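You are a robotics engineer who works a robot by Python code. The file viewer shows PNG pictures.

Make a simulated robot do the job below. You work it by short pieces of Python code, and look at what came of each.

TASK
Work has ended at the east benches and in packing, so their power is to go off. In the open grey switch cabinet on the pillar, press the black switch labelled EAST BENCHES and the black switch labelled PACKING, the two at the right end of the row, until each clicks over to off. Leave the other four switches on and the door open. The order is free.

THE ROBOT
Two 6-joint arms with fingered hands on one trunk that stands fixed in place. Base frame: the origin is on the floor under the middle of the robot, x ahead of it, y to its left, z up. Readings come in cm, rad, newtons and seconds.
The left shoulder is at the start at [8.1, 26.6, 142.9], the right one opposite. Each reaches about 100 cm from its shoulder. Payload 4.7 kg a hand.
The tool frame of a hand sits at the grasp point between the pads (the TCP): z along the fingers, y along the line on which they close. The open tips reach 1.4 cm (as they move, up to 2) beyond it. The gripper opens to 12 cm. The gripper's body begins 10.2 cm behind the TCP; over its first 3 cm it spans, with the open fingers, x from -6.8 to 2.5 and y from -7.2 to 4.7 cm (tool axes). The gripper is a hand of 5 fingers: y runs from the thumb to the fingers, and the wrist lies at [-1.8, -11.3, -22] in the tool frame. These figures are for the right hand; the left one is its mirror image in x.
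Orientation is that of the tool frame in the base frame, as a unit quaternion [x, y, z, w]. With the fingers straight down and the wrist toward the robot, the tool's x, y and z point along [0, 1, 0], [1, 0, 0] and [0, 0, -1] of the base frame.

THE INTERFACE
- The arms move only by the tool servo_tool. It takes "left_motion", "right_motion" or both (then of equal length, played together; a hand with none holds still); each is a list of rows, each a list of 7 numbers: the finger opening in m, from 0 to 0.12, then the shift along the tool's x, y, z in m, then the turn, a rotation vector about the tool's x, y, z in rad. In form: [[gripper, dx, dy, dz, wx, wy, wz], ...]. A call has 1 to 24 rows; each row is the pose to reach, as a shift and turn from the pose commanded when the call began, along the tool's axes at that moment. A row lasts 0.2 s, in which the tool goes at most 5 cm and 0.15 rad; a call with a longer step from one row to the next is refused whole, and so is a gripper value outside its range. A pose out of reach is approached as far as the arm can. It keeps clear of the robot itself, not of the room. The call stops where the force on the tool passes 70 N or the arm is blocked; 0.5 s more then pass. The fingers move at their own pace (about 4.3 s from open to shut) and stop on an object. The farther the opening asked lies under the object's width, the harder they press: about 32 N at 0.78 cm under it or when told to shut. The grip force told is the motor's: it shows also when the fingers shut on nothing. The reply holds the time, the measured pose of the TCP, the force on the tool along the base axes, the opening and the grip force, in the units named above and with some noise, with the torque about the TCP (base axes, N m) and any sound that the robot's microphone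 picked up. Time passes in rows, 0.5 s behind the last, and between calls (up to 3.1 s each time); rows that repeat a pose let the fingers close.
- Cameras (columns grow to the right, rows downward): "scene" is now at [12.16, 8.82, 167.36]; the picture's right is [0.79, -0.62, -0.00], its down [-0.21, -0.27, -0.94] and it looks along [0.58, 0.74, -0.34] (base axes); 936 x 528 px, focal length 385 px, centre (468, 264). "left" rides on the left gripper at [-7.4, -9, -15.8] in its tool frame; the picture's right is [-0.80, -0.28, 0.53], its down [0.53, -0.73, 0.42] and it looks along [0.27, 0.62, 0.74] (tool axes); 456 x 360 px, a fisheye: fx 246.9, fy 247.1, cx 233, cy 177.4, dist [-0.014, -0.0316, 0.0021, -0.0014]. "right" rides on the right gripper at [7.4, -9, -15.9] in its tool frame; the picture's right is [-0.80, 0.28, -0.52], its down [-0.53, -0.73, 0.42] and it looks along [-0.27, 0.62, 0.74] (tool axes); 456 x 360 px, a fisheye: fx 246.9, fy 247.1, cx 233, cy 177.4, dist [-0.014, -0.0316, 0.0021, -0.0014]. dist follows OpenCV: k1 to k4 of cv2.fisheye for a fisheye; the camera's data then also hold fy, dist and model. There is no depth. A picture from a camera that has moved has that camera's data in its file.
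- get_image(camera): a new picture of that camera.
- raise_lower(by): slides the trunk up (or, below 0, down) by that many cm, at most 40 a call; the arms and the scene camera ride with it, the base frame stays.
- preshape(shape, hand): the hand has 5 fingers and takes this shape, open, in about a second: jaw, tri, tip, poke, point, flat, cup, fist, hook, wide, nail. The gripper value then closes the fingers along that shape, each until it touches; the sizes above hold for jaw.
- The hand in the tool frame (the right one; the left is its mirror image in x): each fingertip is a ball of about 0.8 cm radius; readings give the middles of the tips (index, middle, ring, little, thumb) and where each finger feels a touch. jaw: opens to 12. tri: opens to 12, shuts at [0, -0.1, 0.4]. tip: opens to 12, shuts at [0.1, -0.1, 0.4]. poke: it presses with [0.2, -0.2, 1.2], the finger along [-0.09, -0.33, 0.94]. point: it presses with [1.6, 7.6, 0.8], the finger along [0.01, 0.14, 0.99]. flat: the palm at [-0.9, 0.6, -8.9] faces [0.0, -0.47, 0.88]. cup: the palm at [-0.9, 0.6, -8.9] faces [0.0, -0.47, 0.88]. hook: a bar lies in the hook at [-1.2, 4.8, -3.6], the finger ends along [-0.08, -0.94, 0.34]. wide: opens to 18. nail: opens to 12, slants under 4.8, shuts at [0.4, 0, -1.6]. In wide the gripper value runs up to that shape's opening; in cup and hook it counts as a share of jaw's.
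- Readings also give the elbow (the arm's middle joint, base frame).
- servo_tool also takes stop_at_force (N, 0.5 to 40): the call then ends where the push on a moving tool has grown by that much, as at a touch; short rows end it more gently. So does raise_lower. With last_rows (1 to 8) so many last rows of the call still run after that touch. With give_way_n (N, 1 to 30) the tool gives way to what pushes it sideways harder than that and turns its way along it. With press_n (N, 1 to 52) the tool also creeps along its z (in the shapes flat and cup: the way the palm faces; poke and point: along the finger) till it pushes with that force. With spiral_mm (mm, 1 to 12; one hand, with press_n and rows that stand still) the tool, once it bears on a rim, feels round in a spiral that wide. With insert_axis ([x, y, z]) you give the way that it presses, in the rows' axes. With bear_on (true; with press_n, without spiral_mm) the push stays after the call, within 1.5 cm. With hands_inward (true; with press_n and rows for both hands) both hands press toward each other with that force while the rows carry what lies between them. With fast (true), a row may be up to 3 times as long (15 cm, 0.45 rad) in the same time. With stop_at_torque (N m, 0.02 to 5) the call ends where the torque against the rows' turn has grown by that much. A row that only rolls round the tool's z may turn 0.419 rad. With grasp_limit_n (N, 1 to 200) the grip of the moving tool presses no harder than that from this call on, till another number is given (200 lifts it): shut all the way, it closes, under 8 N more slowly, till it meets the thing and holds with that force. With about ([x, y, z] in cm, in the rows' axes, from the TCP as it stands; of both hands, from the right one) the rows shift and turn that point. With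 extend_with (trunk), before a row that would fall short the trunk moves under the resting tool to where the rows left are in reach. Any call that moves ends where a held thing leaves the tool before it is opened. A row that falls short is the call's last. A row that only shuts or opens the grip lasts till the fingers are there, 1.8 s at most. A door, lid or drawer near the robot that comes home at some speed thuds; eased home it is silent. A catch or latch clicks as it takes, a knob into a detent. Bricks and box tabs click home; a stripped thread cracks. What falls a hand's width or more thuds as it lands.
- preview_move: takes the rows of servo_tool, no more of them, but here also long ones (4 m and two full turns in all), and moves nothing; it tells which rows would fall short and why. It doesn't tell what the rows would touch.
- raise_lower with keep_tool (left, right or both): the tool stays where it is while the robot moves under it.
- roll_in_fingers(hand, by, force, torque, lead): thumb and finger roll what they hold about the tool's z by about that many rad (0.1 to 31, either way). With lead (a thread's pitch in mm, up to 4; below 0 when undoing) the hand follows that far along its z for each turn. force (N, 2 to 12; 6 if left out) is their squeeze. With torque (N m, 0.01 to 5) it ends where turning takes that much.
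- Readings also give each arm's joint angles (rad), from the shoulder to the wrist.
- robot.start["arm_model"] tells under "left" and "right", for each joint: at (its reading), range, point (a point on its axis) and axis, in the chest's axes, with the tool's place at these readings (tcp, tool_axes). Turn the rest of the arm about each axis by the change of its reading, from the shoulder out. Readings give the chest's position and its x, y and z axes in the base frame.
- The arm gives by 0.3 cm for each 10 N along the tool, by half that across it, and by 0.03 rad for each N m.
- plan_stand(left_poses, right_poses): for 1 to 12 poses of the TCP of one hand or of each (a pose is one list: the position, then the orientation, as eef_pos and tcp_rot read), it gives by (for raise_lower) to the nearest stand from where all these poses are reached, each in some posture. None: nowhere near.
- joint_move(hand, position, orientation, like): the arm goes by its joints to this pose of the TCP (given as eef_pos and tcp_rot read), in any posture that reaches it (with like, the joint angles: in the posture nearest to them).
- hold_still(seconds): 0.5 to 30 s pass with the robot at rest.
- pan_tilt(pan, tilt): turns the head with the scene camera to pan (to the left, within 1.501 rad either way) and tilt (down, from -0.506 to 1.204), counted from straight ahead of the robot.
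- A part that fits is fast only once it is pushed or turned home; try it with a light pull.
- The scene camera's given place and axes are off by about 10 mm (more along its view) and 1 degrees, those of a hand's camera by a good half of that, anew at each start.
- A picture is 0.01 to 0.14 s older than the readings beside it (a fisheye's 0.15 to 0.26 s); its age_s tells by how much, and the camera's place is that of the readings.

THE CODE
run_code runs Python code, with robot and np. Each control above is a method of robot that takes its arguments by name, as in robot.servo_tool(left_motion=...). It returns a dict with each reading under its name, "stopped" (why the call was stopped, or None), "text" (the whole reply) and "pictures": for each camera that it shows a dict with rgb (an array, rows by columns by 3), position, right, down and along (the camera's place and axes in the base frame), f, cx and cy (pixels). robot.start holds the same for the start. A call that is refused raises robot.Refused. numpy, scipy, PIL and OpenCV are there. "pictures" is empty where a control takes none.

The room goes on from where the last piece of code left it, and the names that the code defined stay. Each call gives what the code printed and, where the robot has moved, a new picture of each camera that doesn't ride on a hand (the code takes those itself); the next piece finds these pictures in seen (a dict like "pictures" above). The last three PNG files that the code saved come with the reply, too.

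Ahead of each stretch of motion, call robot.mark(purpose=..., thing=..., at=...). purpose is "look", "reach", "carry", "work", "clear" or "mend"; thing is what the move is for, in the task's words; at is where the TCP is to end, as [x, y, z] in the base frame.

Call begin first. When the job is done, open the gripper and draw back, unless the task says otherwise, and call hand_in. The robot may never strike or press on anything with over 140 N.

Request:
begin()

```text
The code runs in /workdir/runs/start0.
time_s: 0.0
left_eef_pos: [38.03, 45.37, 170.8]
left_tcp_rot: [0.707, 0.707, -0.001, -0.001]
left_wrist_force: [0.0, -0.2, -0.5]
left_torque: [0.0, 0.03, 0.01]
left_opening: 11.98
left_finger_force: 0.0
left_shape: jaw
left_fingertips: [[-0.67, 6.74, 0.39], [1.28, 6.75, 0.51], [3.3, 6.92, -0.03], [5.05, 6.7, -2.14], [0.04, -6.96, 0.36]]
left_joint angles: [0.503, 2.559, 0.0, 1.625, 2.492, -1.367, 0.176]
left_elbow: [-1.9, 50.41, 176.88]
right_eef_pos: [70.79, 6.6, 170.9]
right_tcp_rot: [0.707, 0.707, 0.0, 0.001]
right_wrist_force: [-1.5, 0.4, 0.2]
right_torque: [0.03, 0.0, -0.01]
right_opening: 11.97
right_finger_force: 0.1
right_shape: jaw
right_fingertips: [[0.71, 6.77, 0.43], [-1.27, 6.82, 0.49], [-3.35, 6.87, 0.08], [-5.04, 6.74, -2.19], [-0.01, -6.88, 0.26]]
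right_joint angles: [2.204, 0.099, 0.0, 0.426, 0.239, -1.902, 0.471]
right_elbow: [40.61, -9.45, 169.57]
trunk travel left (down, up): [-90.3, 3.7]
chest position: [0.51, 0.39, 142.62]
chest axes: [[1.0, -0.0002, -0.0031], [0.0002, 1.0, -0.0023], [0.0031, 0.0023, 1.0]]
head pan, tilt: [0.904, 0.342]
at 0 s; pictures: scene
```

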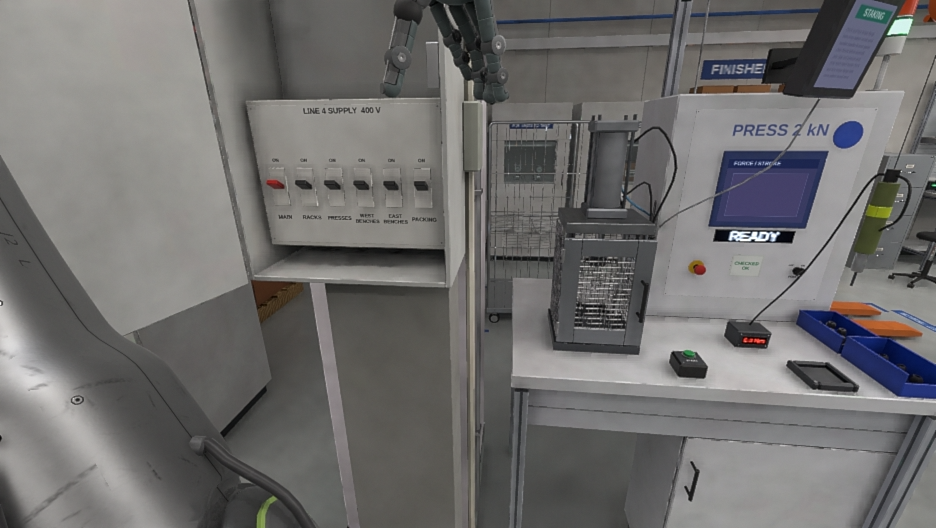

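```python
import json, numpy as np
from PIL import Image
s=robot.start
for k,v in s.items():
    if k not in('pictures','text'): print(k,v)
p=s['pictures']['scene']
print({k:v for k,v in p.items() if k!='rgb'})
im=Image.fromarray(p['rgb'])
im.crop((230,70,500,310)).resize((1350,1200),Image.LANCZOS).save('a.png')
for c in ('left','right'):
    r=robot.get_image(camera=c)
    q=r['pictures'][c]
    print({k:v for k,v in q.items() if k!='rgb'})
    Image.fromarray(q['rgb']).resize((912,720),Image.LANCZOS).save(c+'.png')
```

```text
stopped None
time_s 0.0
left_eef_pos [38.03, 45.37, 170.8]
left_tcp_rot [0.707, 0.707, -0.001, -0.001]
left_wrist_force [0.0, -0.2, -0.5]
left_torque [0.0, 0.03, 0.01]
left_opening 11.98
left_finger_force 0.0
left_shape jaw
left_fingertips [[-0.67, 6.74, 0.39], [1.28, 6.75, 0.51], [3.3, 6.92, -0.03], [5.05, 6.7, -2.14], [0.04, -6.96, 0.36]]
left_joint angles [0.503, 2.559, 0.0, 1.625, 2.492, -1.367, 0.176]
left_elbow [-1.9, 50.41, 176.88]
right_eef_pos [70.79, 6.6, 170.9]
right_tcp_rot [0.707, 0.707, 0.0, 0.001]
right_wrist_force [-1.5, 0.4, 0.2]
right_torque [0.03, 0.0, -0.01]
right_opening 11.97
right_finger_force 0.1
right_shape jaw
right_fingertips [[0.71, 6.77, 0.43], [-1.27, 6.82, 0.49], [-3.35, 6.87, 0.08], [-5.04, 6.74, -2.19], [-0.01, -6.88, 0.26]]
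right_joint angles [2.204, 0.099, 0.0, 0.426, 0.239, -1.902, 0.471]
right_elbow [40.61, -9.45, 169.57]
trunk travel left (down, up) [-90.3, 3.7]
chest position [0.51, 0.39, 142.62]
chest axes [[1.0, -0.0002, -0.0031], [0.0002, 1.0, -0.0023], [0.0031, 0.0023, 1.0]]
head pan, tilt [0.904, 0.342]
arm_model {'left': {'at': [0.50318, 2.55848, 0.0, 1.62473, 2.49268, -1.36572, 0.17715], 'range': [[-1.15192, 2.96706], [-0.40143, 2.56563], [0.0, 0.0], [0.03491, 2.51327], [-2.86234, 2.86234], [-2.00713, 2.00713], [-3.00197, 3.00197]], 'point': [[6.56, 18.8, 0.1], [7.63, 26.28, 0.38], [3.68, 33.6, 10.12], [-2.71, 50.24, 34.33], [5.74, 50.25, 41.26], [25.47, 46.38, 50.61], [28.8, 46.4, 46.23]], 'axis': [[0.0009, -0.9547, -0.2977], [0.8746, -0.1435, 0.463], [0.0, 0.0, 0.0], [0.374, 0.8075, -0.4561], [-0.89, 0.1741, -0.4214], [-0.1403, -0.9839, -0.1103], [-0.606, -0.0027, 0.7955]], 'slides': [False, False, False, False, False, False, False], 'tcp': [36.92, 44.68, 28.63], 'tool_axes': [[0.0002, 1.0, 0.0036], [1.0, -0.0002, 0.0052], [0.0052, 0.0036, -1.0]]}, 'right': {'at': [2.20435, 0.09879, 0.0, 0.42603, 0.23946, -1.90311, 0.47159], 'range': [[-1.15192, 2.96706], [-0.40143, 2.56563], [0.0, 0.0], [0.03491, 2.51327], [-2.86234, 2.86234], [-2.00713, 2.00713], [-3.00197, 3.00197]], 'point': [[6.56, -19.45, 0.01], [8.34, -25.96, 3.4], [18.44, -21.34, 9.78], [40.07, -9.78, 27.17], [47.8, -5.54, 33.62], [58.26, 3.92, 50.72], [61.6, 3.94, 46.35]], 'axis': [[-0.0009, -0.956, 0.2933], [0.5945, -0.2364, -0.7686], [0.0, 0.0, 0.0], [0.1598, -0.902, 0.4011], [0.4719, 0.4267, 0.7715], [0.3609, -0.8919, 0.2725], [0.6064, 0.0025, -0.7951]], 'slides': [False, False, False, False, False, False, False], 'tcp': [69.73, 5.78, 28.77], 'tool_axes': [[0.0003, 1.0, 0.0034], [1.0, -0.0003, 0.0058], [0.0058, 0.0034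, -1.0]]}}
{'position': array([ 12.16,   8.82, 167.36]), 'right': array([ 0.7862, -0.618 , -0.001 ]), 'down': array([-0.2107, -0.2665, -0.9405]), 'along': array([ 0.581 ,  0.7397, -0.3397]), 'f': 384.8, 'cx': 468.0, 'cy': 264.0, 'age_s': 0.052}
{'position': array([ 28.81,  38.09, 186.59]), 'right': array([-0.2796, -0.8043, -0.5244]), 'down': array([-0.7322,  0.5319, -0.4253]), 'along': array([ 0.621 ,  0.2651, -0.7376]), 'f': 246.9, 'cx': 233.0, 'cy': 177.4, 'fy': 247.1, 'dist': array([-0.014 , -0.0316,  0.0021, -0.0014]), 'model': 'fisheye', 'age_s': 0.19}
{'position': array([ 61.91,  13.98, 186.79]), 'right': array([ 0.2784, -0.8037,  0.5259]), 'down': array([-0.7333, -0.5315, -0.424 ]), 'along': array([ 0.6203, -0.2676, -0.7373]), 'f': 246.9, 'cx': 233.0, 'cy': 177.4, 'fy': 247.1, 'dist': array([-0.014 , -0.0316,  0.0021, -0.0014]), 'model': 'fisheye', 'age_s': 0.233}
at 0 s; pictures: a.png, left.png, right.png
```

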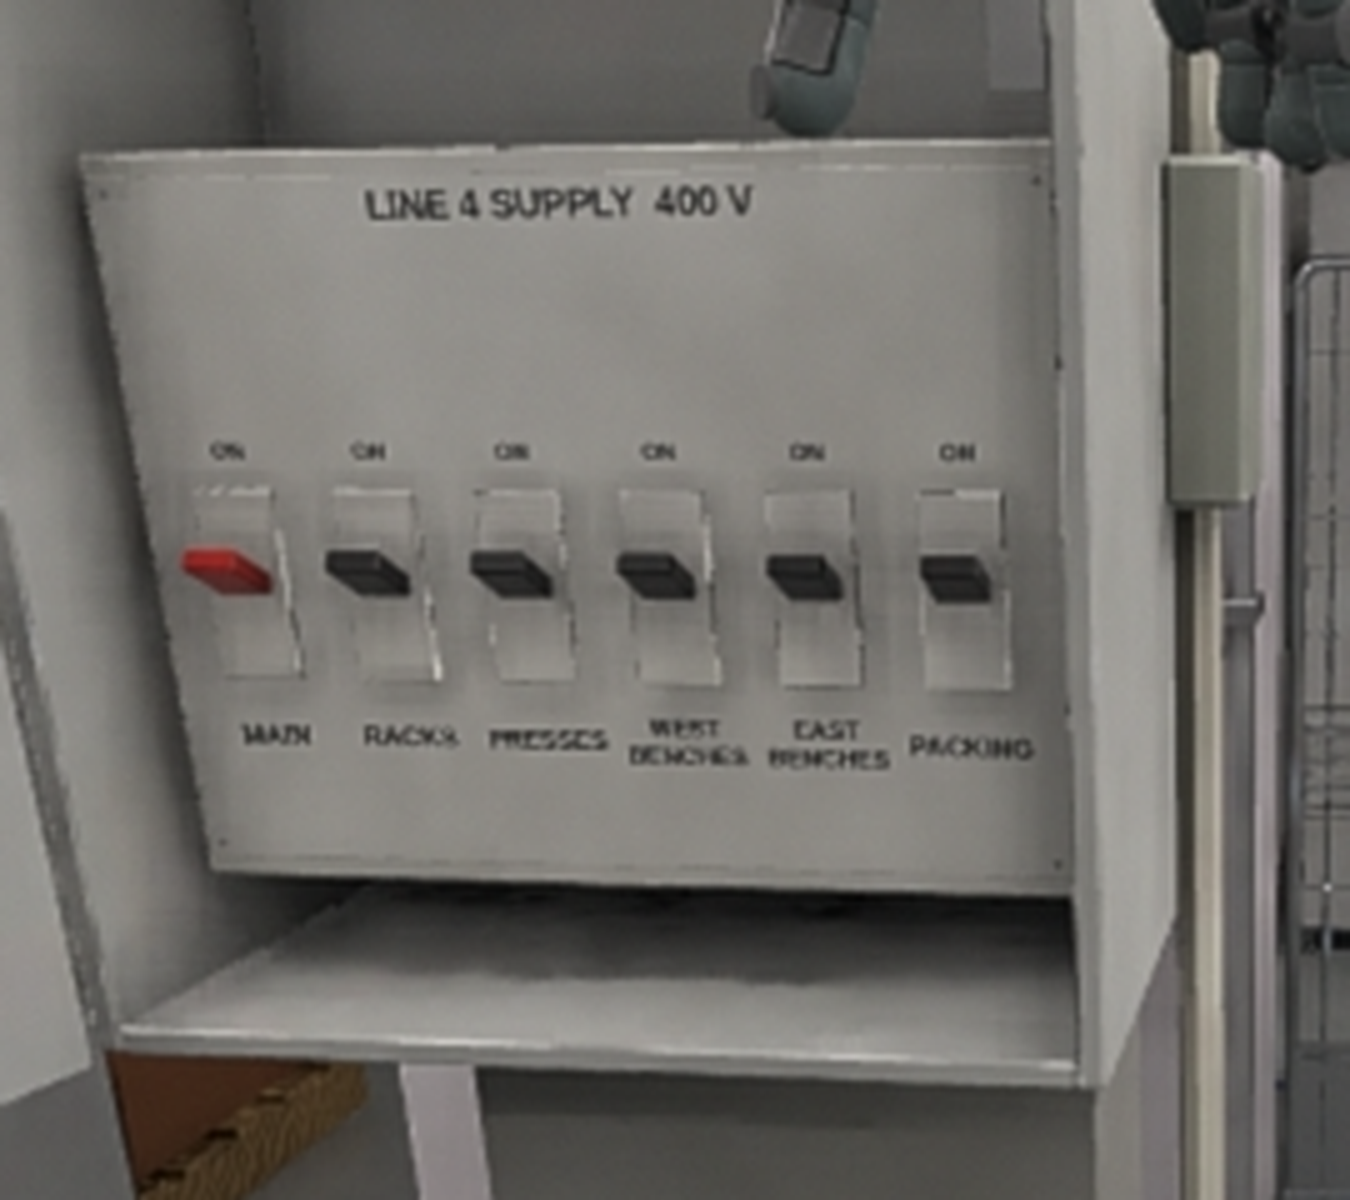

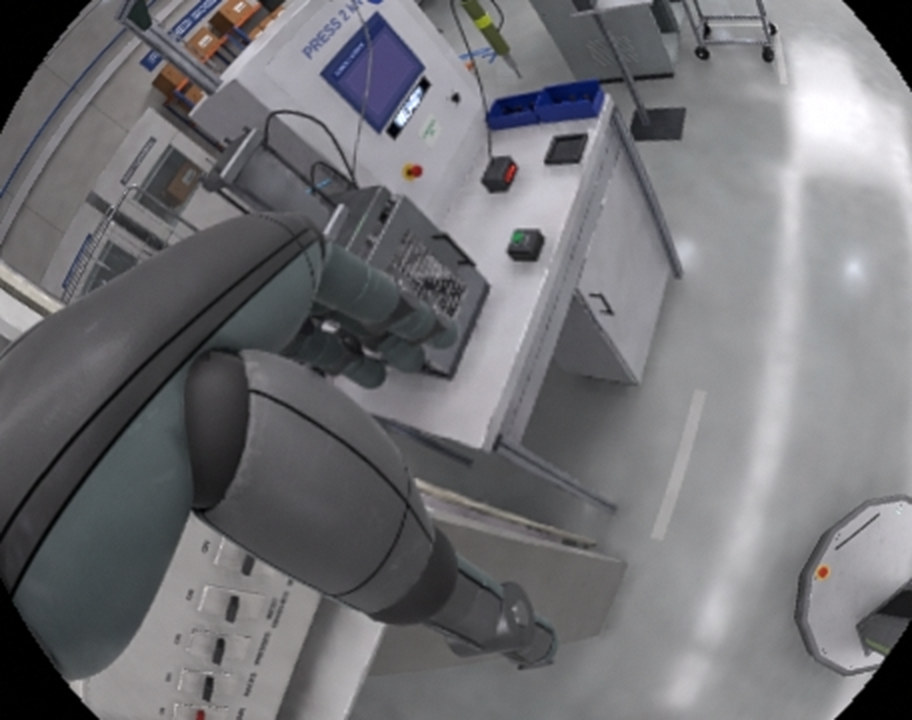

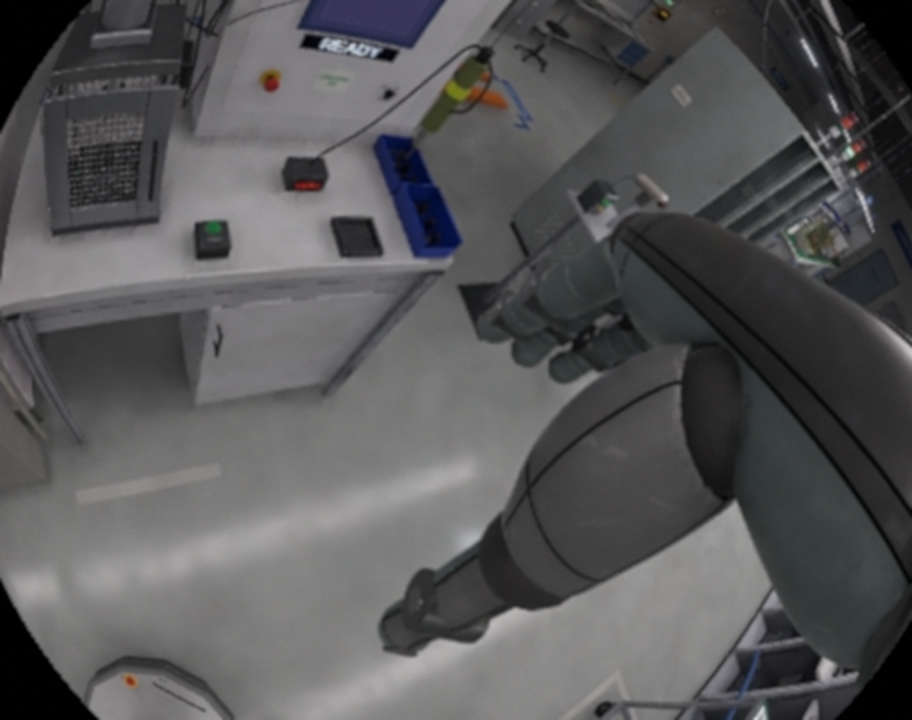

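```python
import cv2
from scipy.spatial.transform import Rotation as R
def grab(c,n=6):
    ps=[robot.get_image(camera=c)['pictures'][c] for _ in range(n)]
    q=dict(ps[-1]); q['rgb']=np.mean([x['rgb'].astype(float) for x in ps],0).astype(np.uint8)
    for k in ('position','right','down','along'): q[k]=np.mean([x[k] for x in ps],0)
    return q
def zoom(q,box,k,name,step=10):
    from PIL import ImageDraw
    im=Image.fromarray(q['rgb']).crop(box).resize(((box[2]-box[0])*k,(box[3]-box[1])*k),Image.BICUBIC)
    d=ImageDraw.Draw(im)
    for x in range((box[0]//step+1)*step,box[2],step):
        X=(x-box[0]+.5)*k; d.line([(X,0),(X,8)],fill='yellow'); d.text((X+2,8),str(x),fill='yellow')
    for y in range((box[1]//step+1)*step,box[3],step):
        Y=(y-box[1]+.5)*k; d.line([(0,Y),(8,Y)],fill='yellow'); d.text((10,Y-4),str(y),fill='yellow')
    im.save(name)
def ray(q,u,v):
    if q.get('model')=='fisheye':
        K=np.array([[q['f'],0,q['cx']],[0,q['fy'],q['cy']],[0,0,1.]])
        x,y=cv2.fisheye.undistortPoints(np.array([[[u,v]]],float),K,np.array(q['dist'],float))[0,0]
    else: x,y=(u-q['cx'])/q['f'],(v-q['cy'])/q['f']
    d=x*q['right']+y*q['down']+q['along']
    return np.array(q['position']),d/np.linalg.norm(d)
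def proj(q,P):
    d=np.array(P,float)-q['position']; c=np.array([d@q['right'],d@q['down'],d@q['along']])
    if q.get('model')=='fisheye':
        r=np.hypot(c[0],c[1]); th=np.arctan2(r,c[2]); k=q['dist']
        t=th*(1+k[0]*th**2+k[1]*th**4+k[2]*th**6+k[3]*th**8)
        return np.array([q['cx']+q['f']*t*c[0]/r,q['cy']+q['fy']*t*c[1]/r])
    return np.array([q['cx']+q['f']*c[0]/c[2],q['cy']+q['f']*c[1]/c[2]])
def tri(rays):
    A=np.zeros((3,3));b=np.zeros(3)
    for o,d in rays:
        M=np.eye(3)-np.outer(d,d);A+=M;b+=M@o
    P=np.linalg.solve(A,b)
    return P,[float(np.linalg.norm(np.cross(P-o,d))) for o,d in rays]
S0=grab('scene');L0=grab('left')
print(robot.get_image(camera='scene')['text'])
zoom(S0,(350,140,470,240),10,'a.png')
zoom(L0,(20,230,220,360),7,'b.png')
zoom(S0,(230,80,500,310),5,'c.png',20)
```

```text
taken
at 0 s; pictures: a.png, b.png, c.png
```

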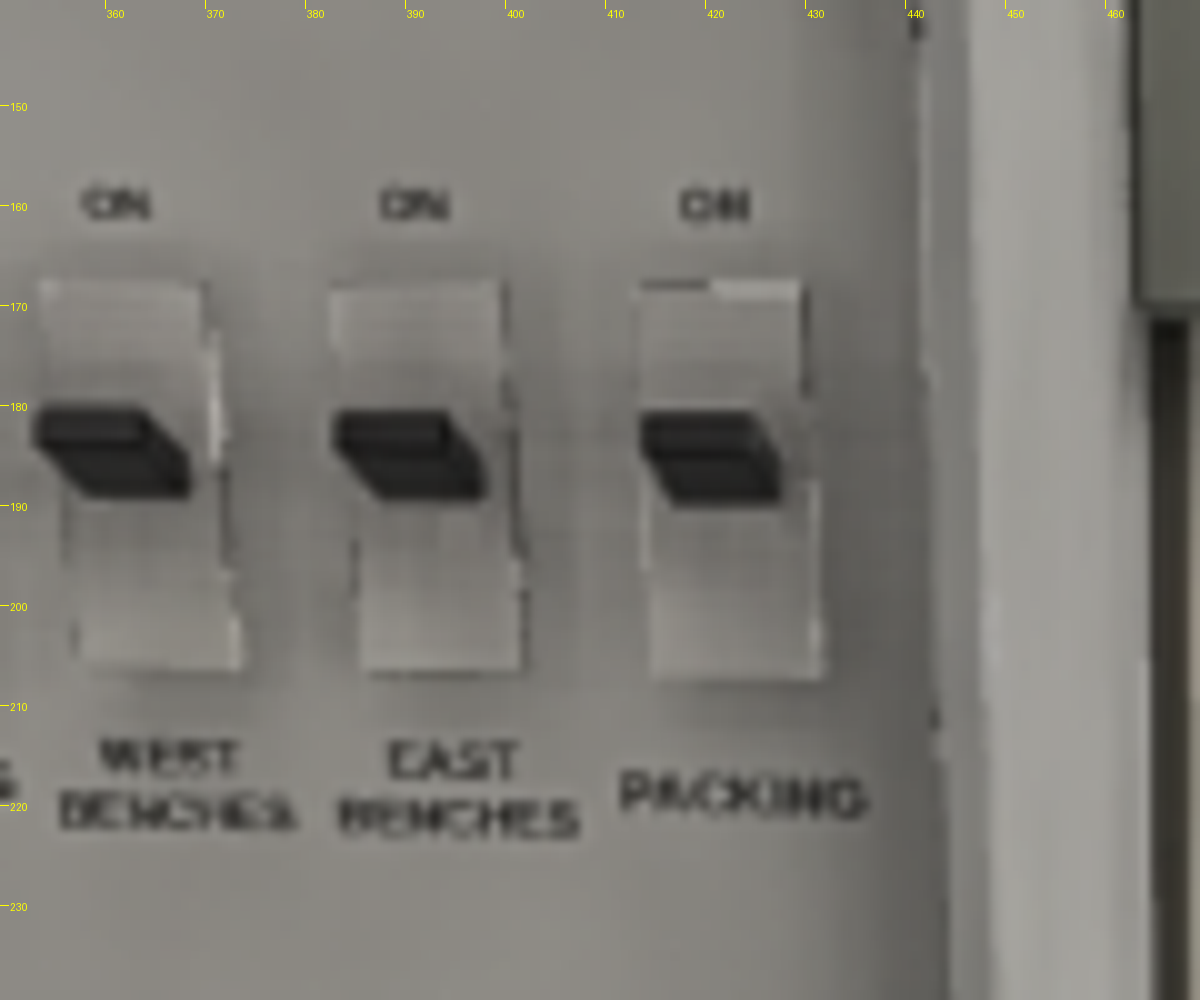

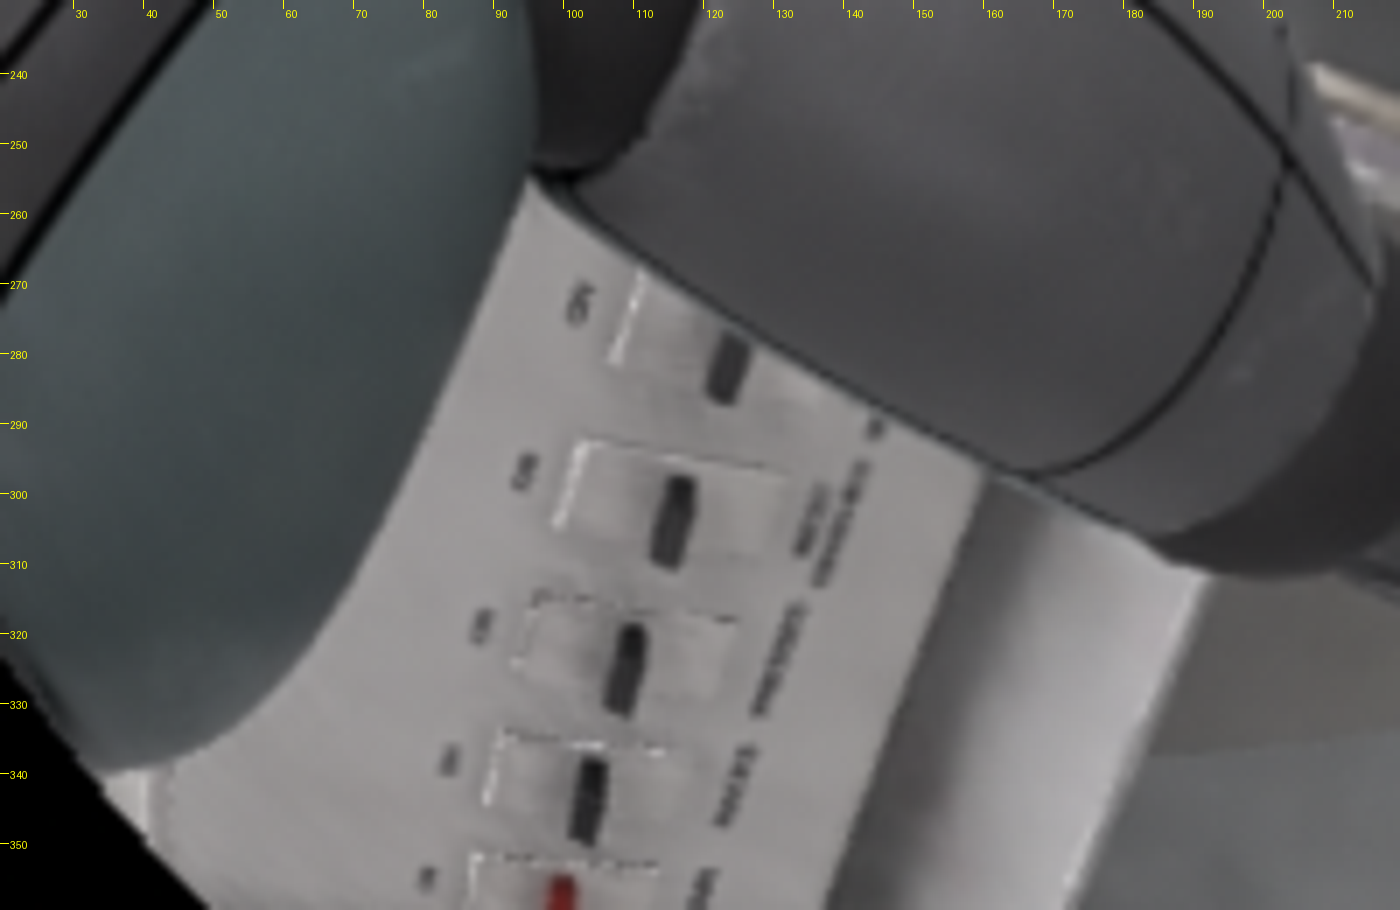

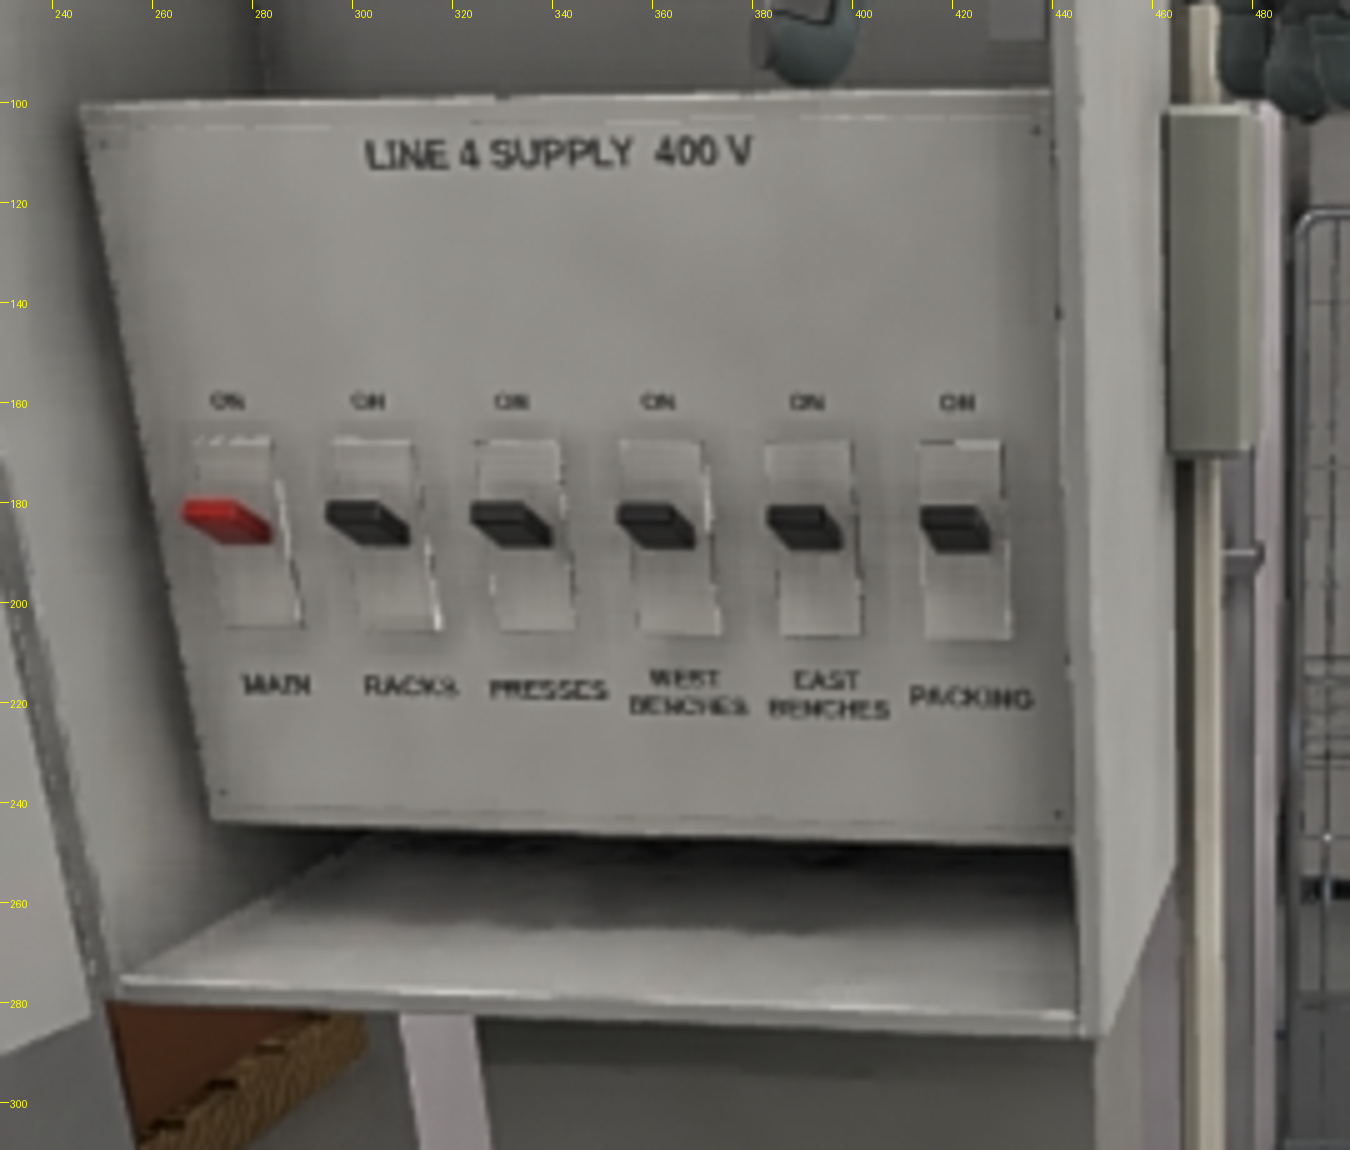

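```python
np.set_printoptions(precision=2,suppress=True)
def lz(x,y): return (x/7+20-.5,y/7+230-.5)
def sz(x,y): return (x/5+230-.5,y/5+80-.5)
pairs={'ON1':((275.1,159.8),lz(427,879)),'ON2':((303.1,159.8),lz(449,761)),'ON3':((331.8,159.8),lz(482,627)),'ON4':((361.1,159.8),lz(524,472)),'ON5':((390.9,159.9),lz(580,303)),
'RACKS':(sz(411,686),lz(736,786)),'PRESSES':(sz(548,689),lz(779,660)),'WEST':(sz(684,679),lz(811,520)),'WB':(sz(688,706),lz(840,524)),
'tip5':((388.5,182.3),lz(726,376)),'tip4':((358.5,182),lz(670,536)),'tip3':(sz(497,514),lz(622,685)),'tip2':(sz(352,511),lz(585,815))}
P={}
for k,(a,b) in pairs.items():
    P[k],e=tri([ray(S0,*a),ray(L0,*b)]);print(k,P[k],np.round(e,2))
```

```text
ON1 [ 31.13  98.37 160.88] [0.56 0.56]
ON2 [ 35.55  94.23 160.87] [0.52 0.52]
ON3 [ 39.93  89.86 160.88] [0.51 0.51]
ON4 [ 44.44  85.66 160.86] [0.48 0.48]
ON5 [ 48.85  81.27 160.84] [0.46 0.46]
RACKS [ 35.54  93.85 148.99] [0.53 0.53]
PRESSES [ 39.97  89.56 148.95] [0.49 0.49]
WEST [ 44.46  85.65 149.41] [0.46 0.46]
WB [ 44.41  85.43 148.29] [0.49 0.49]
tip5 [ 46.87  79.34 156.8 ] [0.58 0.58]
tip4 [ 42.56  83.58 156.81] [0.5 0.5]
tip3 [ 38.23  88.15 156.67] [0.5 0.5]
tip2 [ 33.83  92.29 156.74] [0.46 0.46]
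at 0 s; pictures: none, as the robot has not moved
```

```python
def onz(q,u,v,z):
    o,d=ray(q,u,v);return o+d*(z-o[2])/d[2]
def onplane(q,u,v,p0,n):
    o,d=ray(q,u,v);return o+d*((p0-o)@n)/(d@n)
def hdir(q,a,b):
    n=np.cross(ray(q,*a)[1],ray(q,*b)[1]);d=np.cross(n,[0,0,1]);d/=np.linalg.norm(d);return d,np.degrees(np.arctan2(d[1],d[0]))
print(hdir(S0,sz(122,980),sz(1075,1017)),hdir(S0,sz(212,821),sz(1070,846)))
print(hdir(L0,lz(1208,580),lz(1070,905)),hdir(L0,lz(984,470),lz(826,905)))
nrm=np.array([.694,.72,0]);nrm/=np.linalg.norm(nrm);rt=np.array([nrm[1],-nrm[0],0]);up=np.array([0,0,1.])
O=P['ON5'].copy();O[2]=0
def loc(p): d=np.array(p)-O;return np.array([d@rt,d@nrm,d[2]])
for k in P: print(k,loc(P[k]))
for k,a in dict(TL=(80,103),TR=(1050,90),BL=(212,821),BR=(1070,846),ON6=(957,402)).items(): print(k,loc(onplane(S0,*sz(*a),O,nrm)))
# floor front edge: intersect the planes
n2=np.cross(ray(L0,*lz(1208,580))[1],ray(L0,*lz(1070,905))[1])
for a in [(122,980),(1075,1017)]:
    p=onplane(S0,*sz(*a),L0['position'],n2);print('front',p,loc(p))
zf=p[2]-0.8
for a in [(248,283),(122,335),(449,287),(464,254)]:
    p=onz(S0,*a,zf);print(a,p,loc(p))
zoom(S0,(0,0,500,400),3,'a.png',50)
```

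```text
(array([-0.72,  0.69,  0.  ]), np.float64(135.98316994235697)) (array([-0.72,  0.69,  0.  ]), np.float64(136.17845445260735))
(array([ 0.71, -0.7 ,  0.  ]), np.float64(-44.535184971265224)) (array([ 0.72, -0.69,  0.  ]), np.float64(-43.86839693091678))
ON1 [-24.63   0.01 160.88]
ON2 [-18.57   0.1  160.87]
ON3 [-12.38  -0.01 160.88]
ON4 [ -6.22   0.1  160.86]
ON5 [  0.     0.   160.84]
RACKS [-18.32  -0.18 148.99]
PRESSES [-12.15  -0.2  148.95]
WEST [ -6.2    0.11 149.41]
WB [ -6.09  -0.09 148.29]
tip5 [ -0.08  -2.77 156.8 ]
tip4 [ -6.13  -2.71 156.81]
tip3 [-12.42  -2.43 156.67]
tip2 [-18.46  -2.49 156.74]
TL [-28.15  -0.   172.03]
TR [ 10.64  -0.   172.22]
BL [-28.09   0.   142.45]
BR [ 10.71   0.   142.47]
ON6 [  6.59  -0.   160.85]
front [ 23.25  95.69 137.7 ] [-28.44  -7.39 137.7 ]
front [ 52.03  67.12 137.93] [ 12.1   -7.98 137.93]
(248, 283) [ 21.66  93.49 137.13] [-28.06 -10.08 137.13]
(122, 335) [  2.44  82.35 137.13] [-34.17 -31.43 137.13]
(449, 287) [ 52.6   66.42 137.13] [ 13.01  -8.09 137.13]
(464, 254) [ 67.62  81.03 137.13] [ 13.68  12.85 137.13]
at 0 s; pictures: a.png
```

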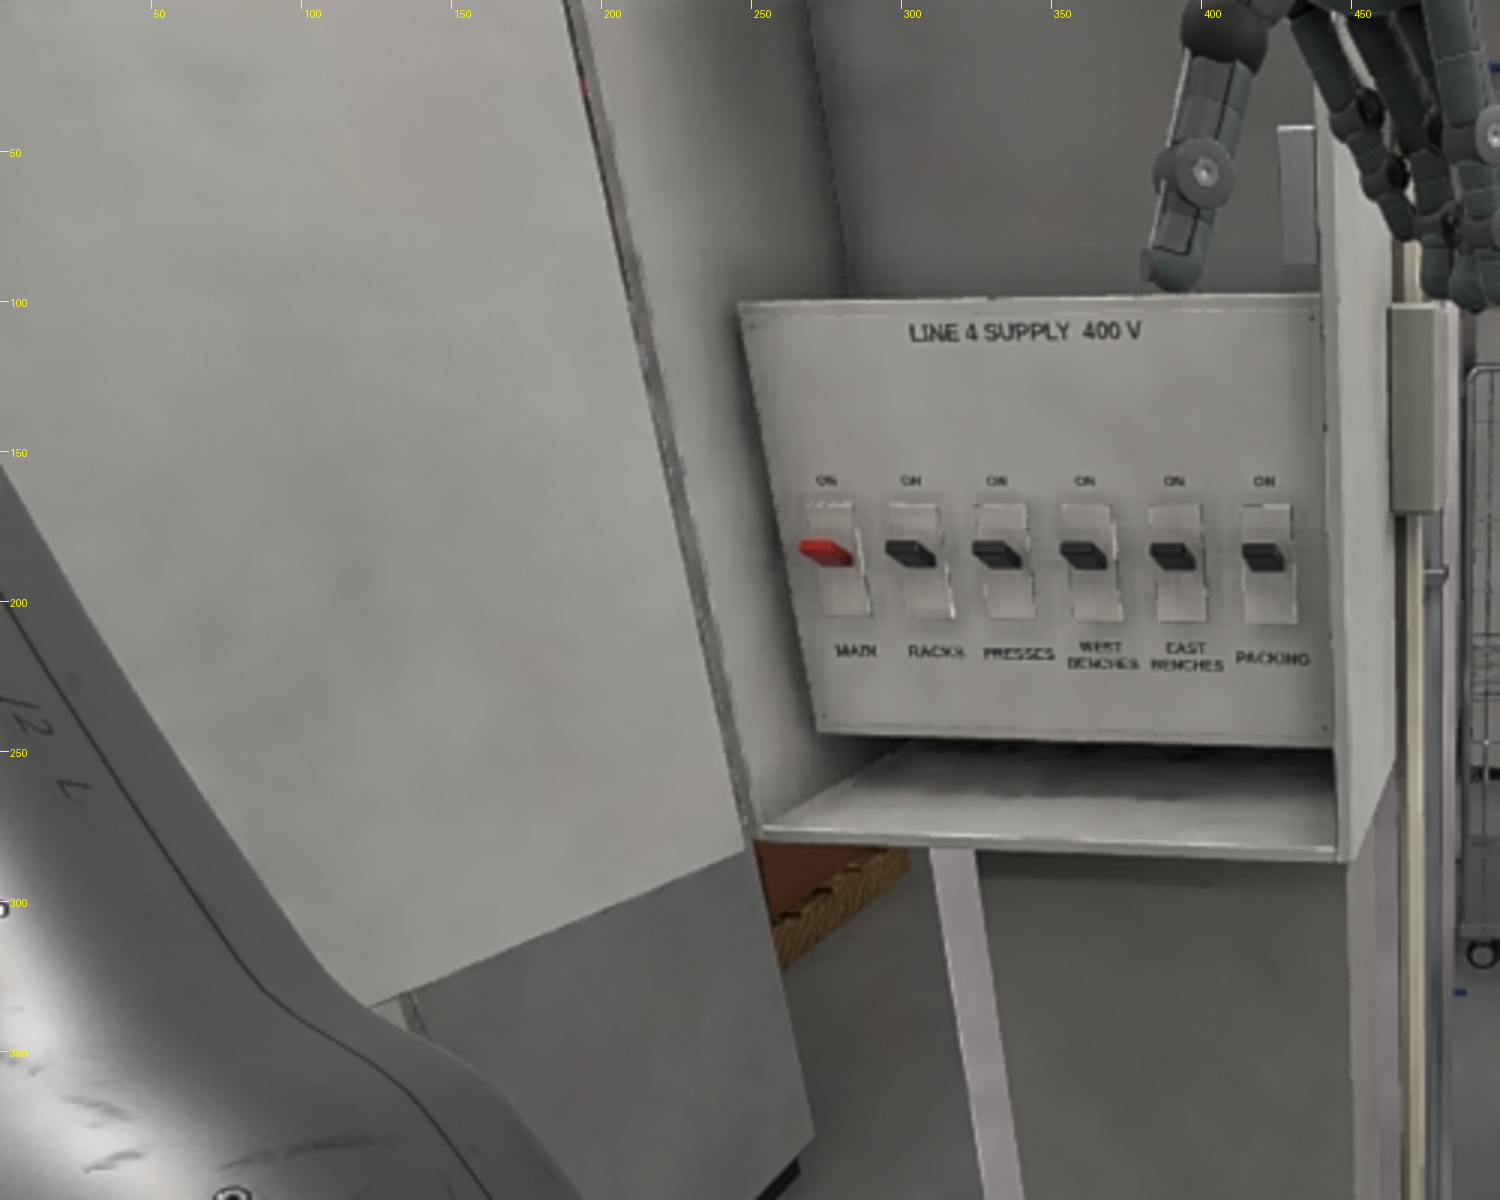

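```python
from scipy.optimize import least_squares
from scipy.spatial.transform import Slerp
am=s['arm_model']['left']; q0=np.array(am['at']); rng=np.array(am['range'])
CP=np.array(s['chest position']); CA=np.array(s['chest axes']).T
def fk(q,CP=CP):
    Rm=np.eye(3);t=np.zeros(3);pts=[]
    for i in range(7):
        p=np.array(am['point'][i]);a=np.array(am['axis'][i])
        pts.append(CP+CA@(Rm@p+t))
        if np.linalg.norm(a)>0:
            Ri=R.from_rotvec(a/np.linalg.norm(a)*(q[i]-q0[i])).as_matrix()
            t=t+Rm@(p-Ri@p);Rm=Rm@Ri
    return CP+CA@(Rm@np.array(am['tcp'])+t),CA@Rm@np.array(am['tool_axes']).T,np.array(pts)
idx=[0,1,3,4,5,6]
def ik(p,Rm,qi,CP=CP):
    def f(x):
        q=np.zeros(7);q[idx]=x;a,b,_=fk(q,CP)
        return np.r_[a-p,30*R.from_matrix(b@Rm.T).as_rotvec()]
    r=least_squares(f,np.clip(np.array(qi)[idx],rng[idx,0]+1e-4,rng[idx,1]-1e-4),bounds=(rng[idx,0],rng[idx,1]))
    q=np.zeros(7);q[idx]=r.x;return q,np.linalg.norm(r.fun)
print(fk(q0))
def glob(l): return O+l[0]*rt+l[1]*nrm+l[2]*up
def ori(pitch,yaw=0,roll=0):
    B=np.c_[-rt,up,nrm]
    return R.from_rotvec(up*np.radians(yaw)).as_matrix()@B@R.from_euler('x',pitch,degrees=True).as_matrix()@R.from_euler('z',roll,degrees=True).as_matrix()
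tipT=np.array([-1.6,7.5,0.0])
print('start loc',loc(s['left_eef_pos']),'shoulder',loc([8.1,26.6,142.9]))
rs=np.random.RandomState(0)
for pitch in (15,30,45,60):
  for yaw in (0,-15):
    Rm=ori(pitch,yaw);p=glob([3,-2.3,158.5])-Rm@tipT
    sols=[]
    for i in range(14):
        q,e=ik(p,Rm,q0 if i==0 else rs.uniform(rng[:,0],rng[:,1]))
        if e<.05 and not any(np.abs(q-x).max()<.05 for x in sols): sols.append(q)
    print(pitch,yaw,Rm[:,2])
    for q in sols: print('   ',q,'elbow',fk(q)[2][3],loc(fk(q)[2][3]))
```

```text
(array([ 37.53,  45.13, 171.03]), array([[ 0.,  1.,  0.],
       [ 1., -0.,  0.],
       [ 0.,  0., -1.]]), array([[  7.07,  19.19, 142.66],
       [  8.15,  26.67, 142.92],
       [  4.23,  34.01, 152.65],
       [ -2.08,  50.71, 176.84],
       [  6.39,  50.73, 183.75],
       [ 26.15,  46.88, 193.04],
       [ 29.46,  46.89, 188.65]]))
start loc [ 17.12 -33.36 170.8 ] shoulder [  8.6  -67.65 142.9 ]
15 0 [ 0.67  0.7  -0.26]
15 -15 [ 0.83  0.5  -0.26]
30 0 [ 0.6   0.62 -0.5 ]
30 -15 [ 0.74  0.45 -0.5 ]
45 0 [ 0.49  0.51 -0.71]
45 -15 [ 0.61  0.36 -0.71]
60 0 [ 0.35  0.36 -0.87]
60 -15 [ 0.43  0.26 -0.87]
at 0 s; pictures: none, as the robot has not moved
```

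```python
def allik(p,Rm,n=20,CP=CP):
    out=[]
    for i in range(n):
        q,e=ik(p,Rm,q0 if i==0 else rs.uniform(rng[:,0],rng[:,1]),CP)
        if not any(np.abs(q-x).max()<.1 for x,_ in out): out.append((q,e))
    return sorted(out,key=lambda x:x[1])
for pitch in (0,15,30,45,60,75):
    Rm=ori(pitch,0);p=glob([3,-2.3,158.5])-Rm@tipT
    print(pitch,p)
    for q,e in allik(p,Rm,12)[:3]: print('   ',q,round(e,2),'elbow',fk(q)[2][3],'wrist',fk(q)[2][5])
    print(robot.plan_stand(left_poses=[list(map(float,np.r_[p,R.from_matrix(Rm).as_quat()]))])['text'])
```

```text
0 [ 48.26  78.64 151.  ]
    [-0.57  1.92  0.    1.97 -0.65 -1.73  2.35] 4.19 elbow [  9.79  67.35 155.7 ] wrist [ 35.84  63.13 136.27]
    [-0.57  1.92  0.    1.97  2.49  1.73 -0.79] 4.19 elbow [  9.77  67.36 155.68] wrist [ 35.84  63.13 136.27]
    [-1.15  2.41  0.    1.71 -0.12 -2.01 -3.  ] 11.68 elbow [ 26.27  59.68 160.42] wrist [ 38.89  67.43 131.19]
by: -50.0
15 [ 46.92  77.25 151.26]
    [-0.39  1.92  0.    2.12 -0.37 -1.69  2.13] 8.21 elbow [ 10.05  67.2  156.18] wrist [ 37.08  57.06 140.66]
    [-0.39  1.92  0.    2.12  2.77  1.69 -1.01] 8.22 elbow [ 10.04  67.21 156.16] wrist [ 37.08  57.05 140.67]
    [-0.52  2.39  0.    2.14 -2.86  1.8  -0.64] 12.82 elbow [ 19.25  57.07 170.  ] wrist [ 40.94  50.81 146.24]
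by: -40.0
30 [ 45.66  75.94 152.  ]
    [-0.05  1.92  0.    2.2   0.11 -1.65  1.8 ] 10.83 elbow [ 10.3   66.9  157.17] wrist [ 38.55  51.79 150.22]
    [ 0.01  1.98  0.    2.17 -2.86  1.63 -1.37] 11.16 elbow [ 10.28  65.85 159.83] wrist [ 39.    51.24 153.85]
    [-0.18  1.78  0.    2.22  2.86  1.67 -1.3 ] 12.28 elbow [  9.12  68.68 150.95] wrist [ 36.92  53.5  142.53]
by: -40.0
45 [ 44.58  74.83 153.2 ]
    [ 0.33  1.92  0.    2.06  0.65 -1.61  1.39] 11.09 elbow [ 10.16  66.54 158.33] wrist [ 39.01  51.81 163.31]
    [ 0.33  1.92  0.    2.06 -2.49  1.61 -1.75] 11.1 elbow [ 10.16  66.54 158.33] wrist [ 39.01  51.81 163.32]
    [ 0.47  1.29  0.    2.3   2.86  2.   -2.23] 17.7 elbow [ 21.51  66.58 135.06] wrist [ 40.44  44.88 150.71]
by: -30.0
60 [ 43.76  73.97 154.75]
    [ 0.55  1.92  0.    1.82  1.03 -1.63  1.03] 8.88 elbow [  9.86  66.34 158.97] wrist [ 37.69  56.68 173.33]
    [ 1.39  1.48  0.    1.11 -2.59  1.98  3.  ] 19.79 elbow [ 25.81  63.89 156.26] wrist [ 37.41  71.59 185.93]
    [ 0.81  1.16  0.    1.97  2.86  2.01 -2.62] 21.51 elbow [ 31.25  62.34 136.76] wrist [ 48.07  47.27 160.5 ]
by: -20.0
75 [ 43.24  73.43 156.56]
    [ 0.64  1.92  0.    1.62  1.26 -1.71  0.81] 5.06 elbow [  9.66  66.25 159.24] wrist [ 35.82  61.96 178.51]
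    [ 0.64  1.92  0.    1.62 -1.88  1.71 -2.34] 5.07 elbow [  9.66  66.25 159.25] wrist [ 35.82  61.97 178.52]
    [-0.31  2.35  0.    0.71 -0.68  1.28  3.  ] 16.04 elbow [ 15.47  57.58 171.02] wrist [ 37.07  78.53 184.  ]
by: -10.0
at 0 s; pictures: scene
```

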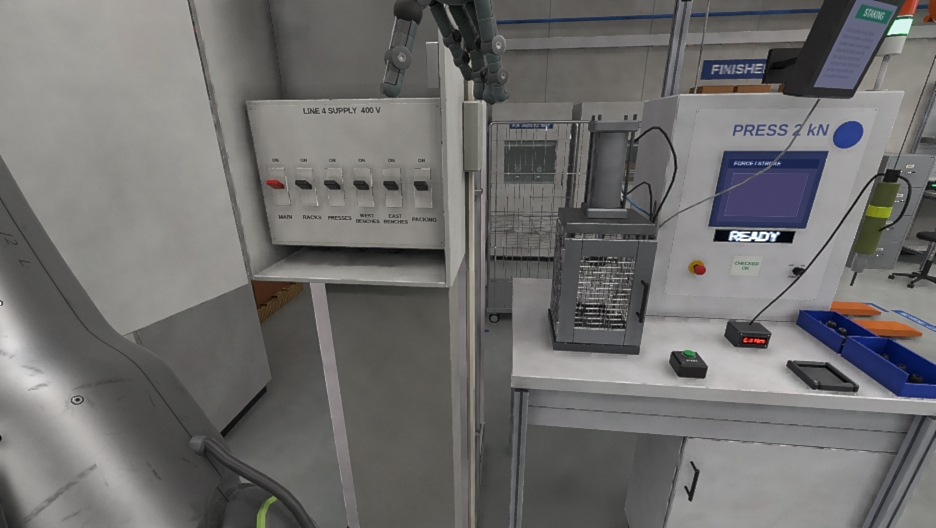

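```python
for dz in (0,-10,-20,-30,-40):
  C=CP+[0,0,dz]
  for pitch,yaw,roll in [(30,0,0),(45,0,0),(55,0,0),(30,10,0),(45,10,0),(55,10,0),(30,10,-20),(45,10,-20),(30,0,-45),(30,10,-45),(45,0,-30)]:
    Rm=ori(pitch,yaw,roll);txt=''
    ok=True
    for l in ([0,-2,159.5],[0,-2,155],[6.3,-2,159.5],[6.3,-2,155],[3,-12,161]):
        q,e=ik(glob(l)-Rm@tipT,Rm,q0,C)
        q2,e2=ik(glob(l)-Rm@tipT,Rm,[.5,2.3,0,1.9,.8,-1.5,1.],C)
        if e2<e-.01:q,e=q2,e2
        if l==[0,-2,155]: txt=f'{q} el{fk(q,C)[2][3]} '+txt
        txt+=f' ({q[1]:.2f},{e:.1f})'
        ok&=e<3
    if ok: print(dz,pitch,yaw,roll,txt)
```

```text
0 30 0 -45 [ 0.01  1.92  0.    2.18  0.38 -1.86  2.44] el[ 10.31  66.85 157.34]  (1.92,2.3) (1.92,2.0) (2.36,0.0) (2.39,0.0) (2.13,1.4)
0 30 10 -45 [-0.29  2.3   0.    2.1   0.69 -1.74  2.85] el[ 14.63  59.15 169.49]  (2.26,0.0) (2.30,0.0) (2.57,0.8) (2.57,1.6) (2.42,0.0)
-10 30 0 -45 [ 0.31  1.92  0.    2.07  0.47 -1.85  2.14] el[ 10.17  66.55 148.29]  (1.92,1.4) (1.92,2.1) (2.40,0.0) (2.36,0.0) (2.06,0.0)
-10 30 10 -45 [-0.02  2.27  0.    2.01  0.73 -1.74  2.54] el[ 10.67  59.41 160.11]  (2.32,0.0) (2.27,0.0) (2.57,1.0) (2.57,0.7) (2.47,0.0)
-20 55 10 0 [ 0.87  1.92  0.    1.69  0.91 -1.74  0.81] el[  9.16  66.09 139.75]  (2.17,0.0) (1.92,1.4) (2.40,0.0) (2.25,0.0) (2.32,0.0)
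-20 30 10 -20 [ 0.53  1.92  0.    1.96  0.41 -1.75  1.52] el[  9.89  66.35 138.92]  (1.92,1.3) (1.92,2.7) (2.36,0.0) (2.26,0.0) (2.10,0.0)
-20 45 10 -20 [ 0.71  1.92  0.    1.87  0.67 -1.81  1.32] el[  9.55  66.21 139.38]  (2.25,0.0) (1.92,0.1) (2.51,0.0) (2.42,0.0) (2.42,0.0)
-20 30 0 -45 [ 0.51  1.99  0.    1.94  0.57 -1.75  1.94] el[  8.52  65.39 141.19]  (2.24,0.0) (1.99,0.0) (2.53,0.0) (2.46,0.0) (2.41,0.0)
-20 30 10 -45 [ 0.07  2.4   0.    1.83  0.86 -1.61  2.36] el[  9.05  55.57 154.27]  (2.47,0.0) (2.40,0.0) (1.14,0.0) (1.16,1.1) (2.57,0.7)
-20 45 0 -30 [ 0.74  1.92  0.    1.84  0.74 -1.78  1.39] el[  9.47  66.18 139.46]  (2.18,0.0) (1.92,1.0) (2.46,0.0) (2.35,0.0) (2.37,0.0)
-30 45 0 0 [ 1.03  1.92  0.    1.56  0.93 -1.51  0.57] el[  8.73  66.   130.04]  (2.26,0.0) (1.92,0.6) (2.41,0.0) (2.24,0.0) (2.37,0.0)
-30 55 0 0 [ 0.58  2.29  0.    1.36  1.43 -1.25  0.62] el[  1.62  59.18 140.03]  (2.44,0.0) (2.29,0.0) (2.53,0.0) (2.42,0.0) (2.52,0.0)
-30 30 10 0 [ 0.84  1.92  0.    1.74  0.58 -1.49  0.86] el[  9.24  66.11 129.69]  (1.92,0.3) (1.92,2.9) (2.32,0.0) (2.12,0.0) (2.21,0.0)
-30 45 10 0 [ 0.65  2.19  0.    1.6   1.02 -1.37  0.92] el[  2.88  61.55 137.22]  (2.38,0.0) (2.19,0.0) (2.52,0.0) (2.41,0.0) (2.50,0.0)
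-30 55 10 0 [ 0.43  2.39  0.    1.39  1.39 -1.26  0.84] el[  2.18  55.95 143.56]  (2.51,0.0) (2.39,0.0) (2.57,1.6) (2.53,0.0) (2.57,1.2)
-30 30 10 -20 [ 0.5   2.16  0.    1.78  0.63 -1.5   1.54] el[  5.11  62.05 136.84]  (2.34,0.0) (2.16,0.0) (2.55,0.0) (2.47,0.0) (2.48,0.0)
-30 45 10 -20 [ 0.32  2.43  0.    1.56  1.12 -1.35  1.45] el[  3.71  54.79 144.84]  (2.53,0.0) (2.43,0.0) (2.57,2.9) (2.57,0.8) (2.57,2.1)
-30 30 0 -45 [ 0.27  2.4   0.    1.68  0.91 -1.41  2.04] el[  5.04  55.64 144.21]  (2.50,0.0) (2.40,0.0) (2.57,2.5) (2.57,0.9) (2.57,1.3)
-30 45 0 -30 [ 0.38  2.39  0.    1.56  1.15 -1.33  1.49] el[  2.99  56.02 143.63]  (2.50,0.0) (2.39,0.0) (2.57,2.1) (2.56,0.0) (2.57,1.4)
-40 30 0 0 [ 0.75  2.15  0.    1.47  0.97 -1.06  0.75] el[  2.92  62.55 125.74]  (2.36,0.0) (2.15,0.0) (2.47,0.0) (2.34,0.0) (2.45,0.0)
-40 45 0 0 [ 0.4   2.45  0.    1.16  1.57 -0.99  0.55] el[  1.94  54.21 135.08]  (2.56,0.0) (2.45,0.0) (2.57,2.2) (2.54,0.0) (2.57,2.2)
-40 30 10 0 [ 0.53  2.3   0.    1.5   0.9  -1.1   1.01] el[  1.99  58.59 130.79]  (2.45,0.0) (2.30,0.0) (2.57,0.2) (2.47,0.0) (2.56,0.0)
at 0 s; pictures: none, as the robot has not moved
```

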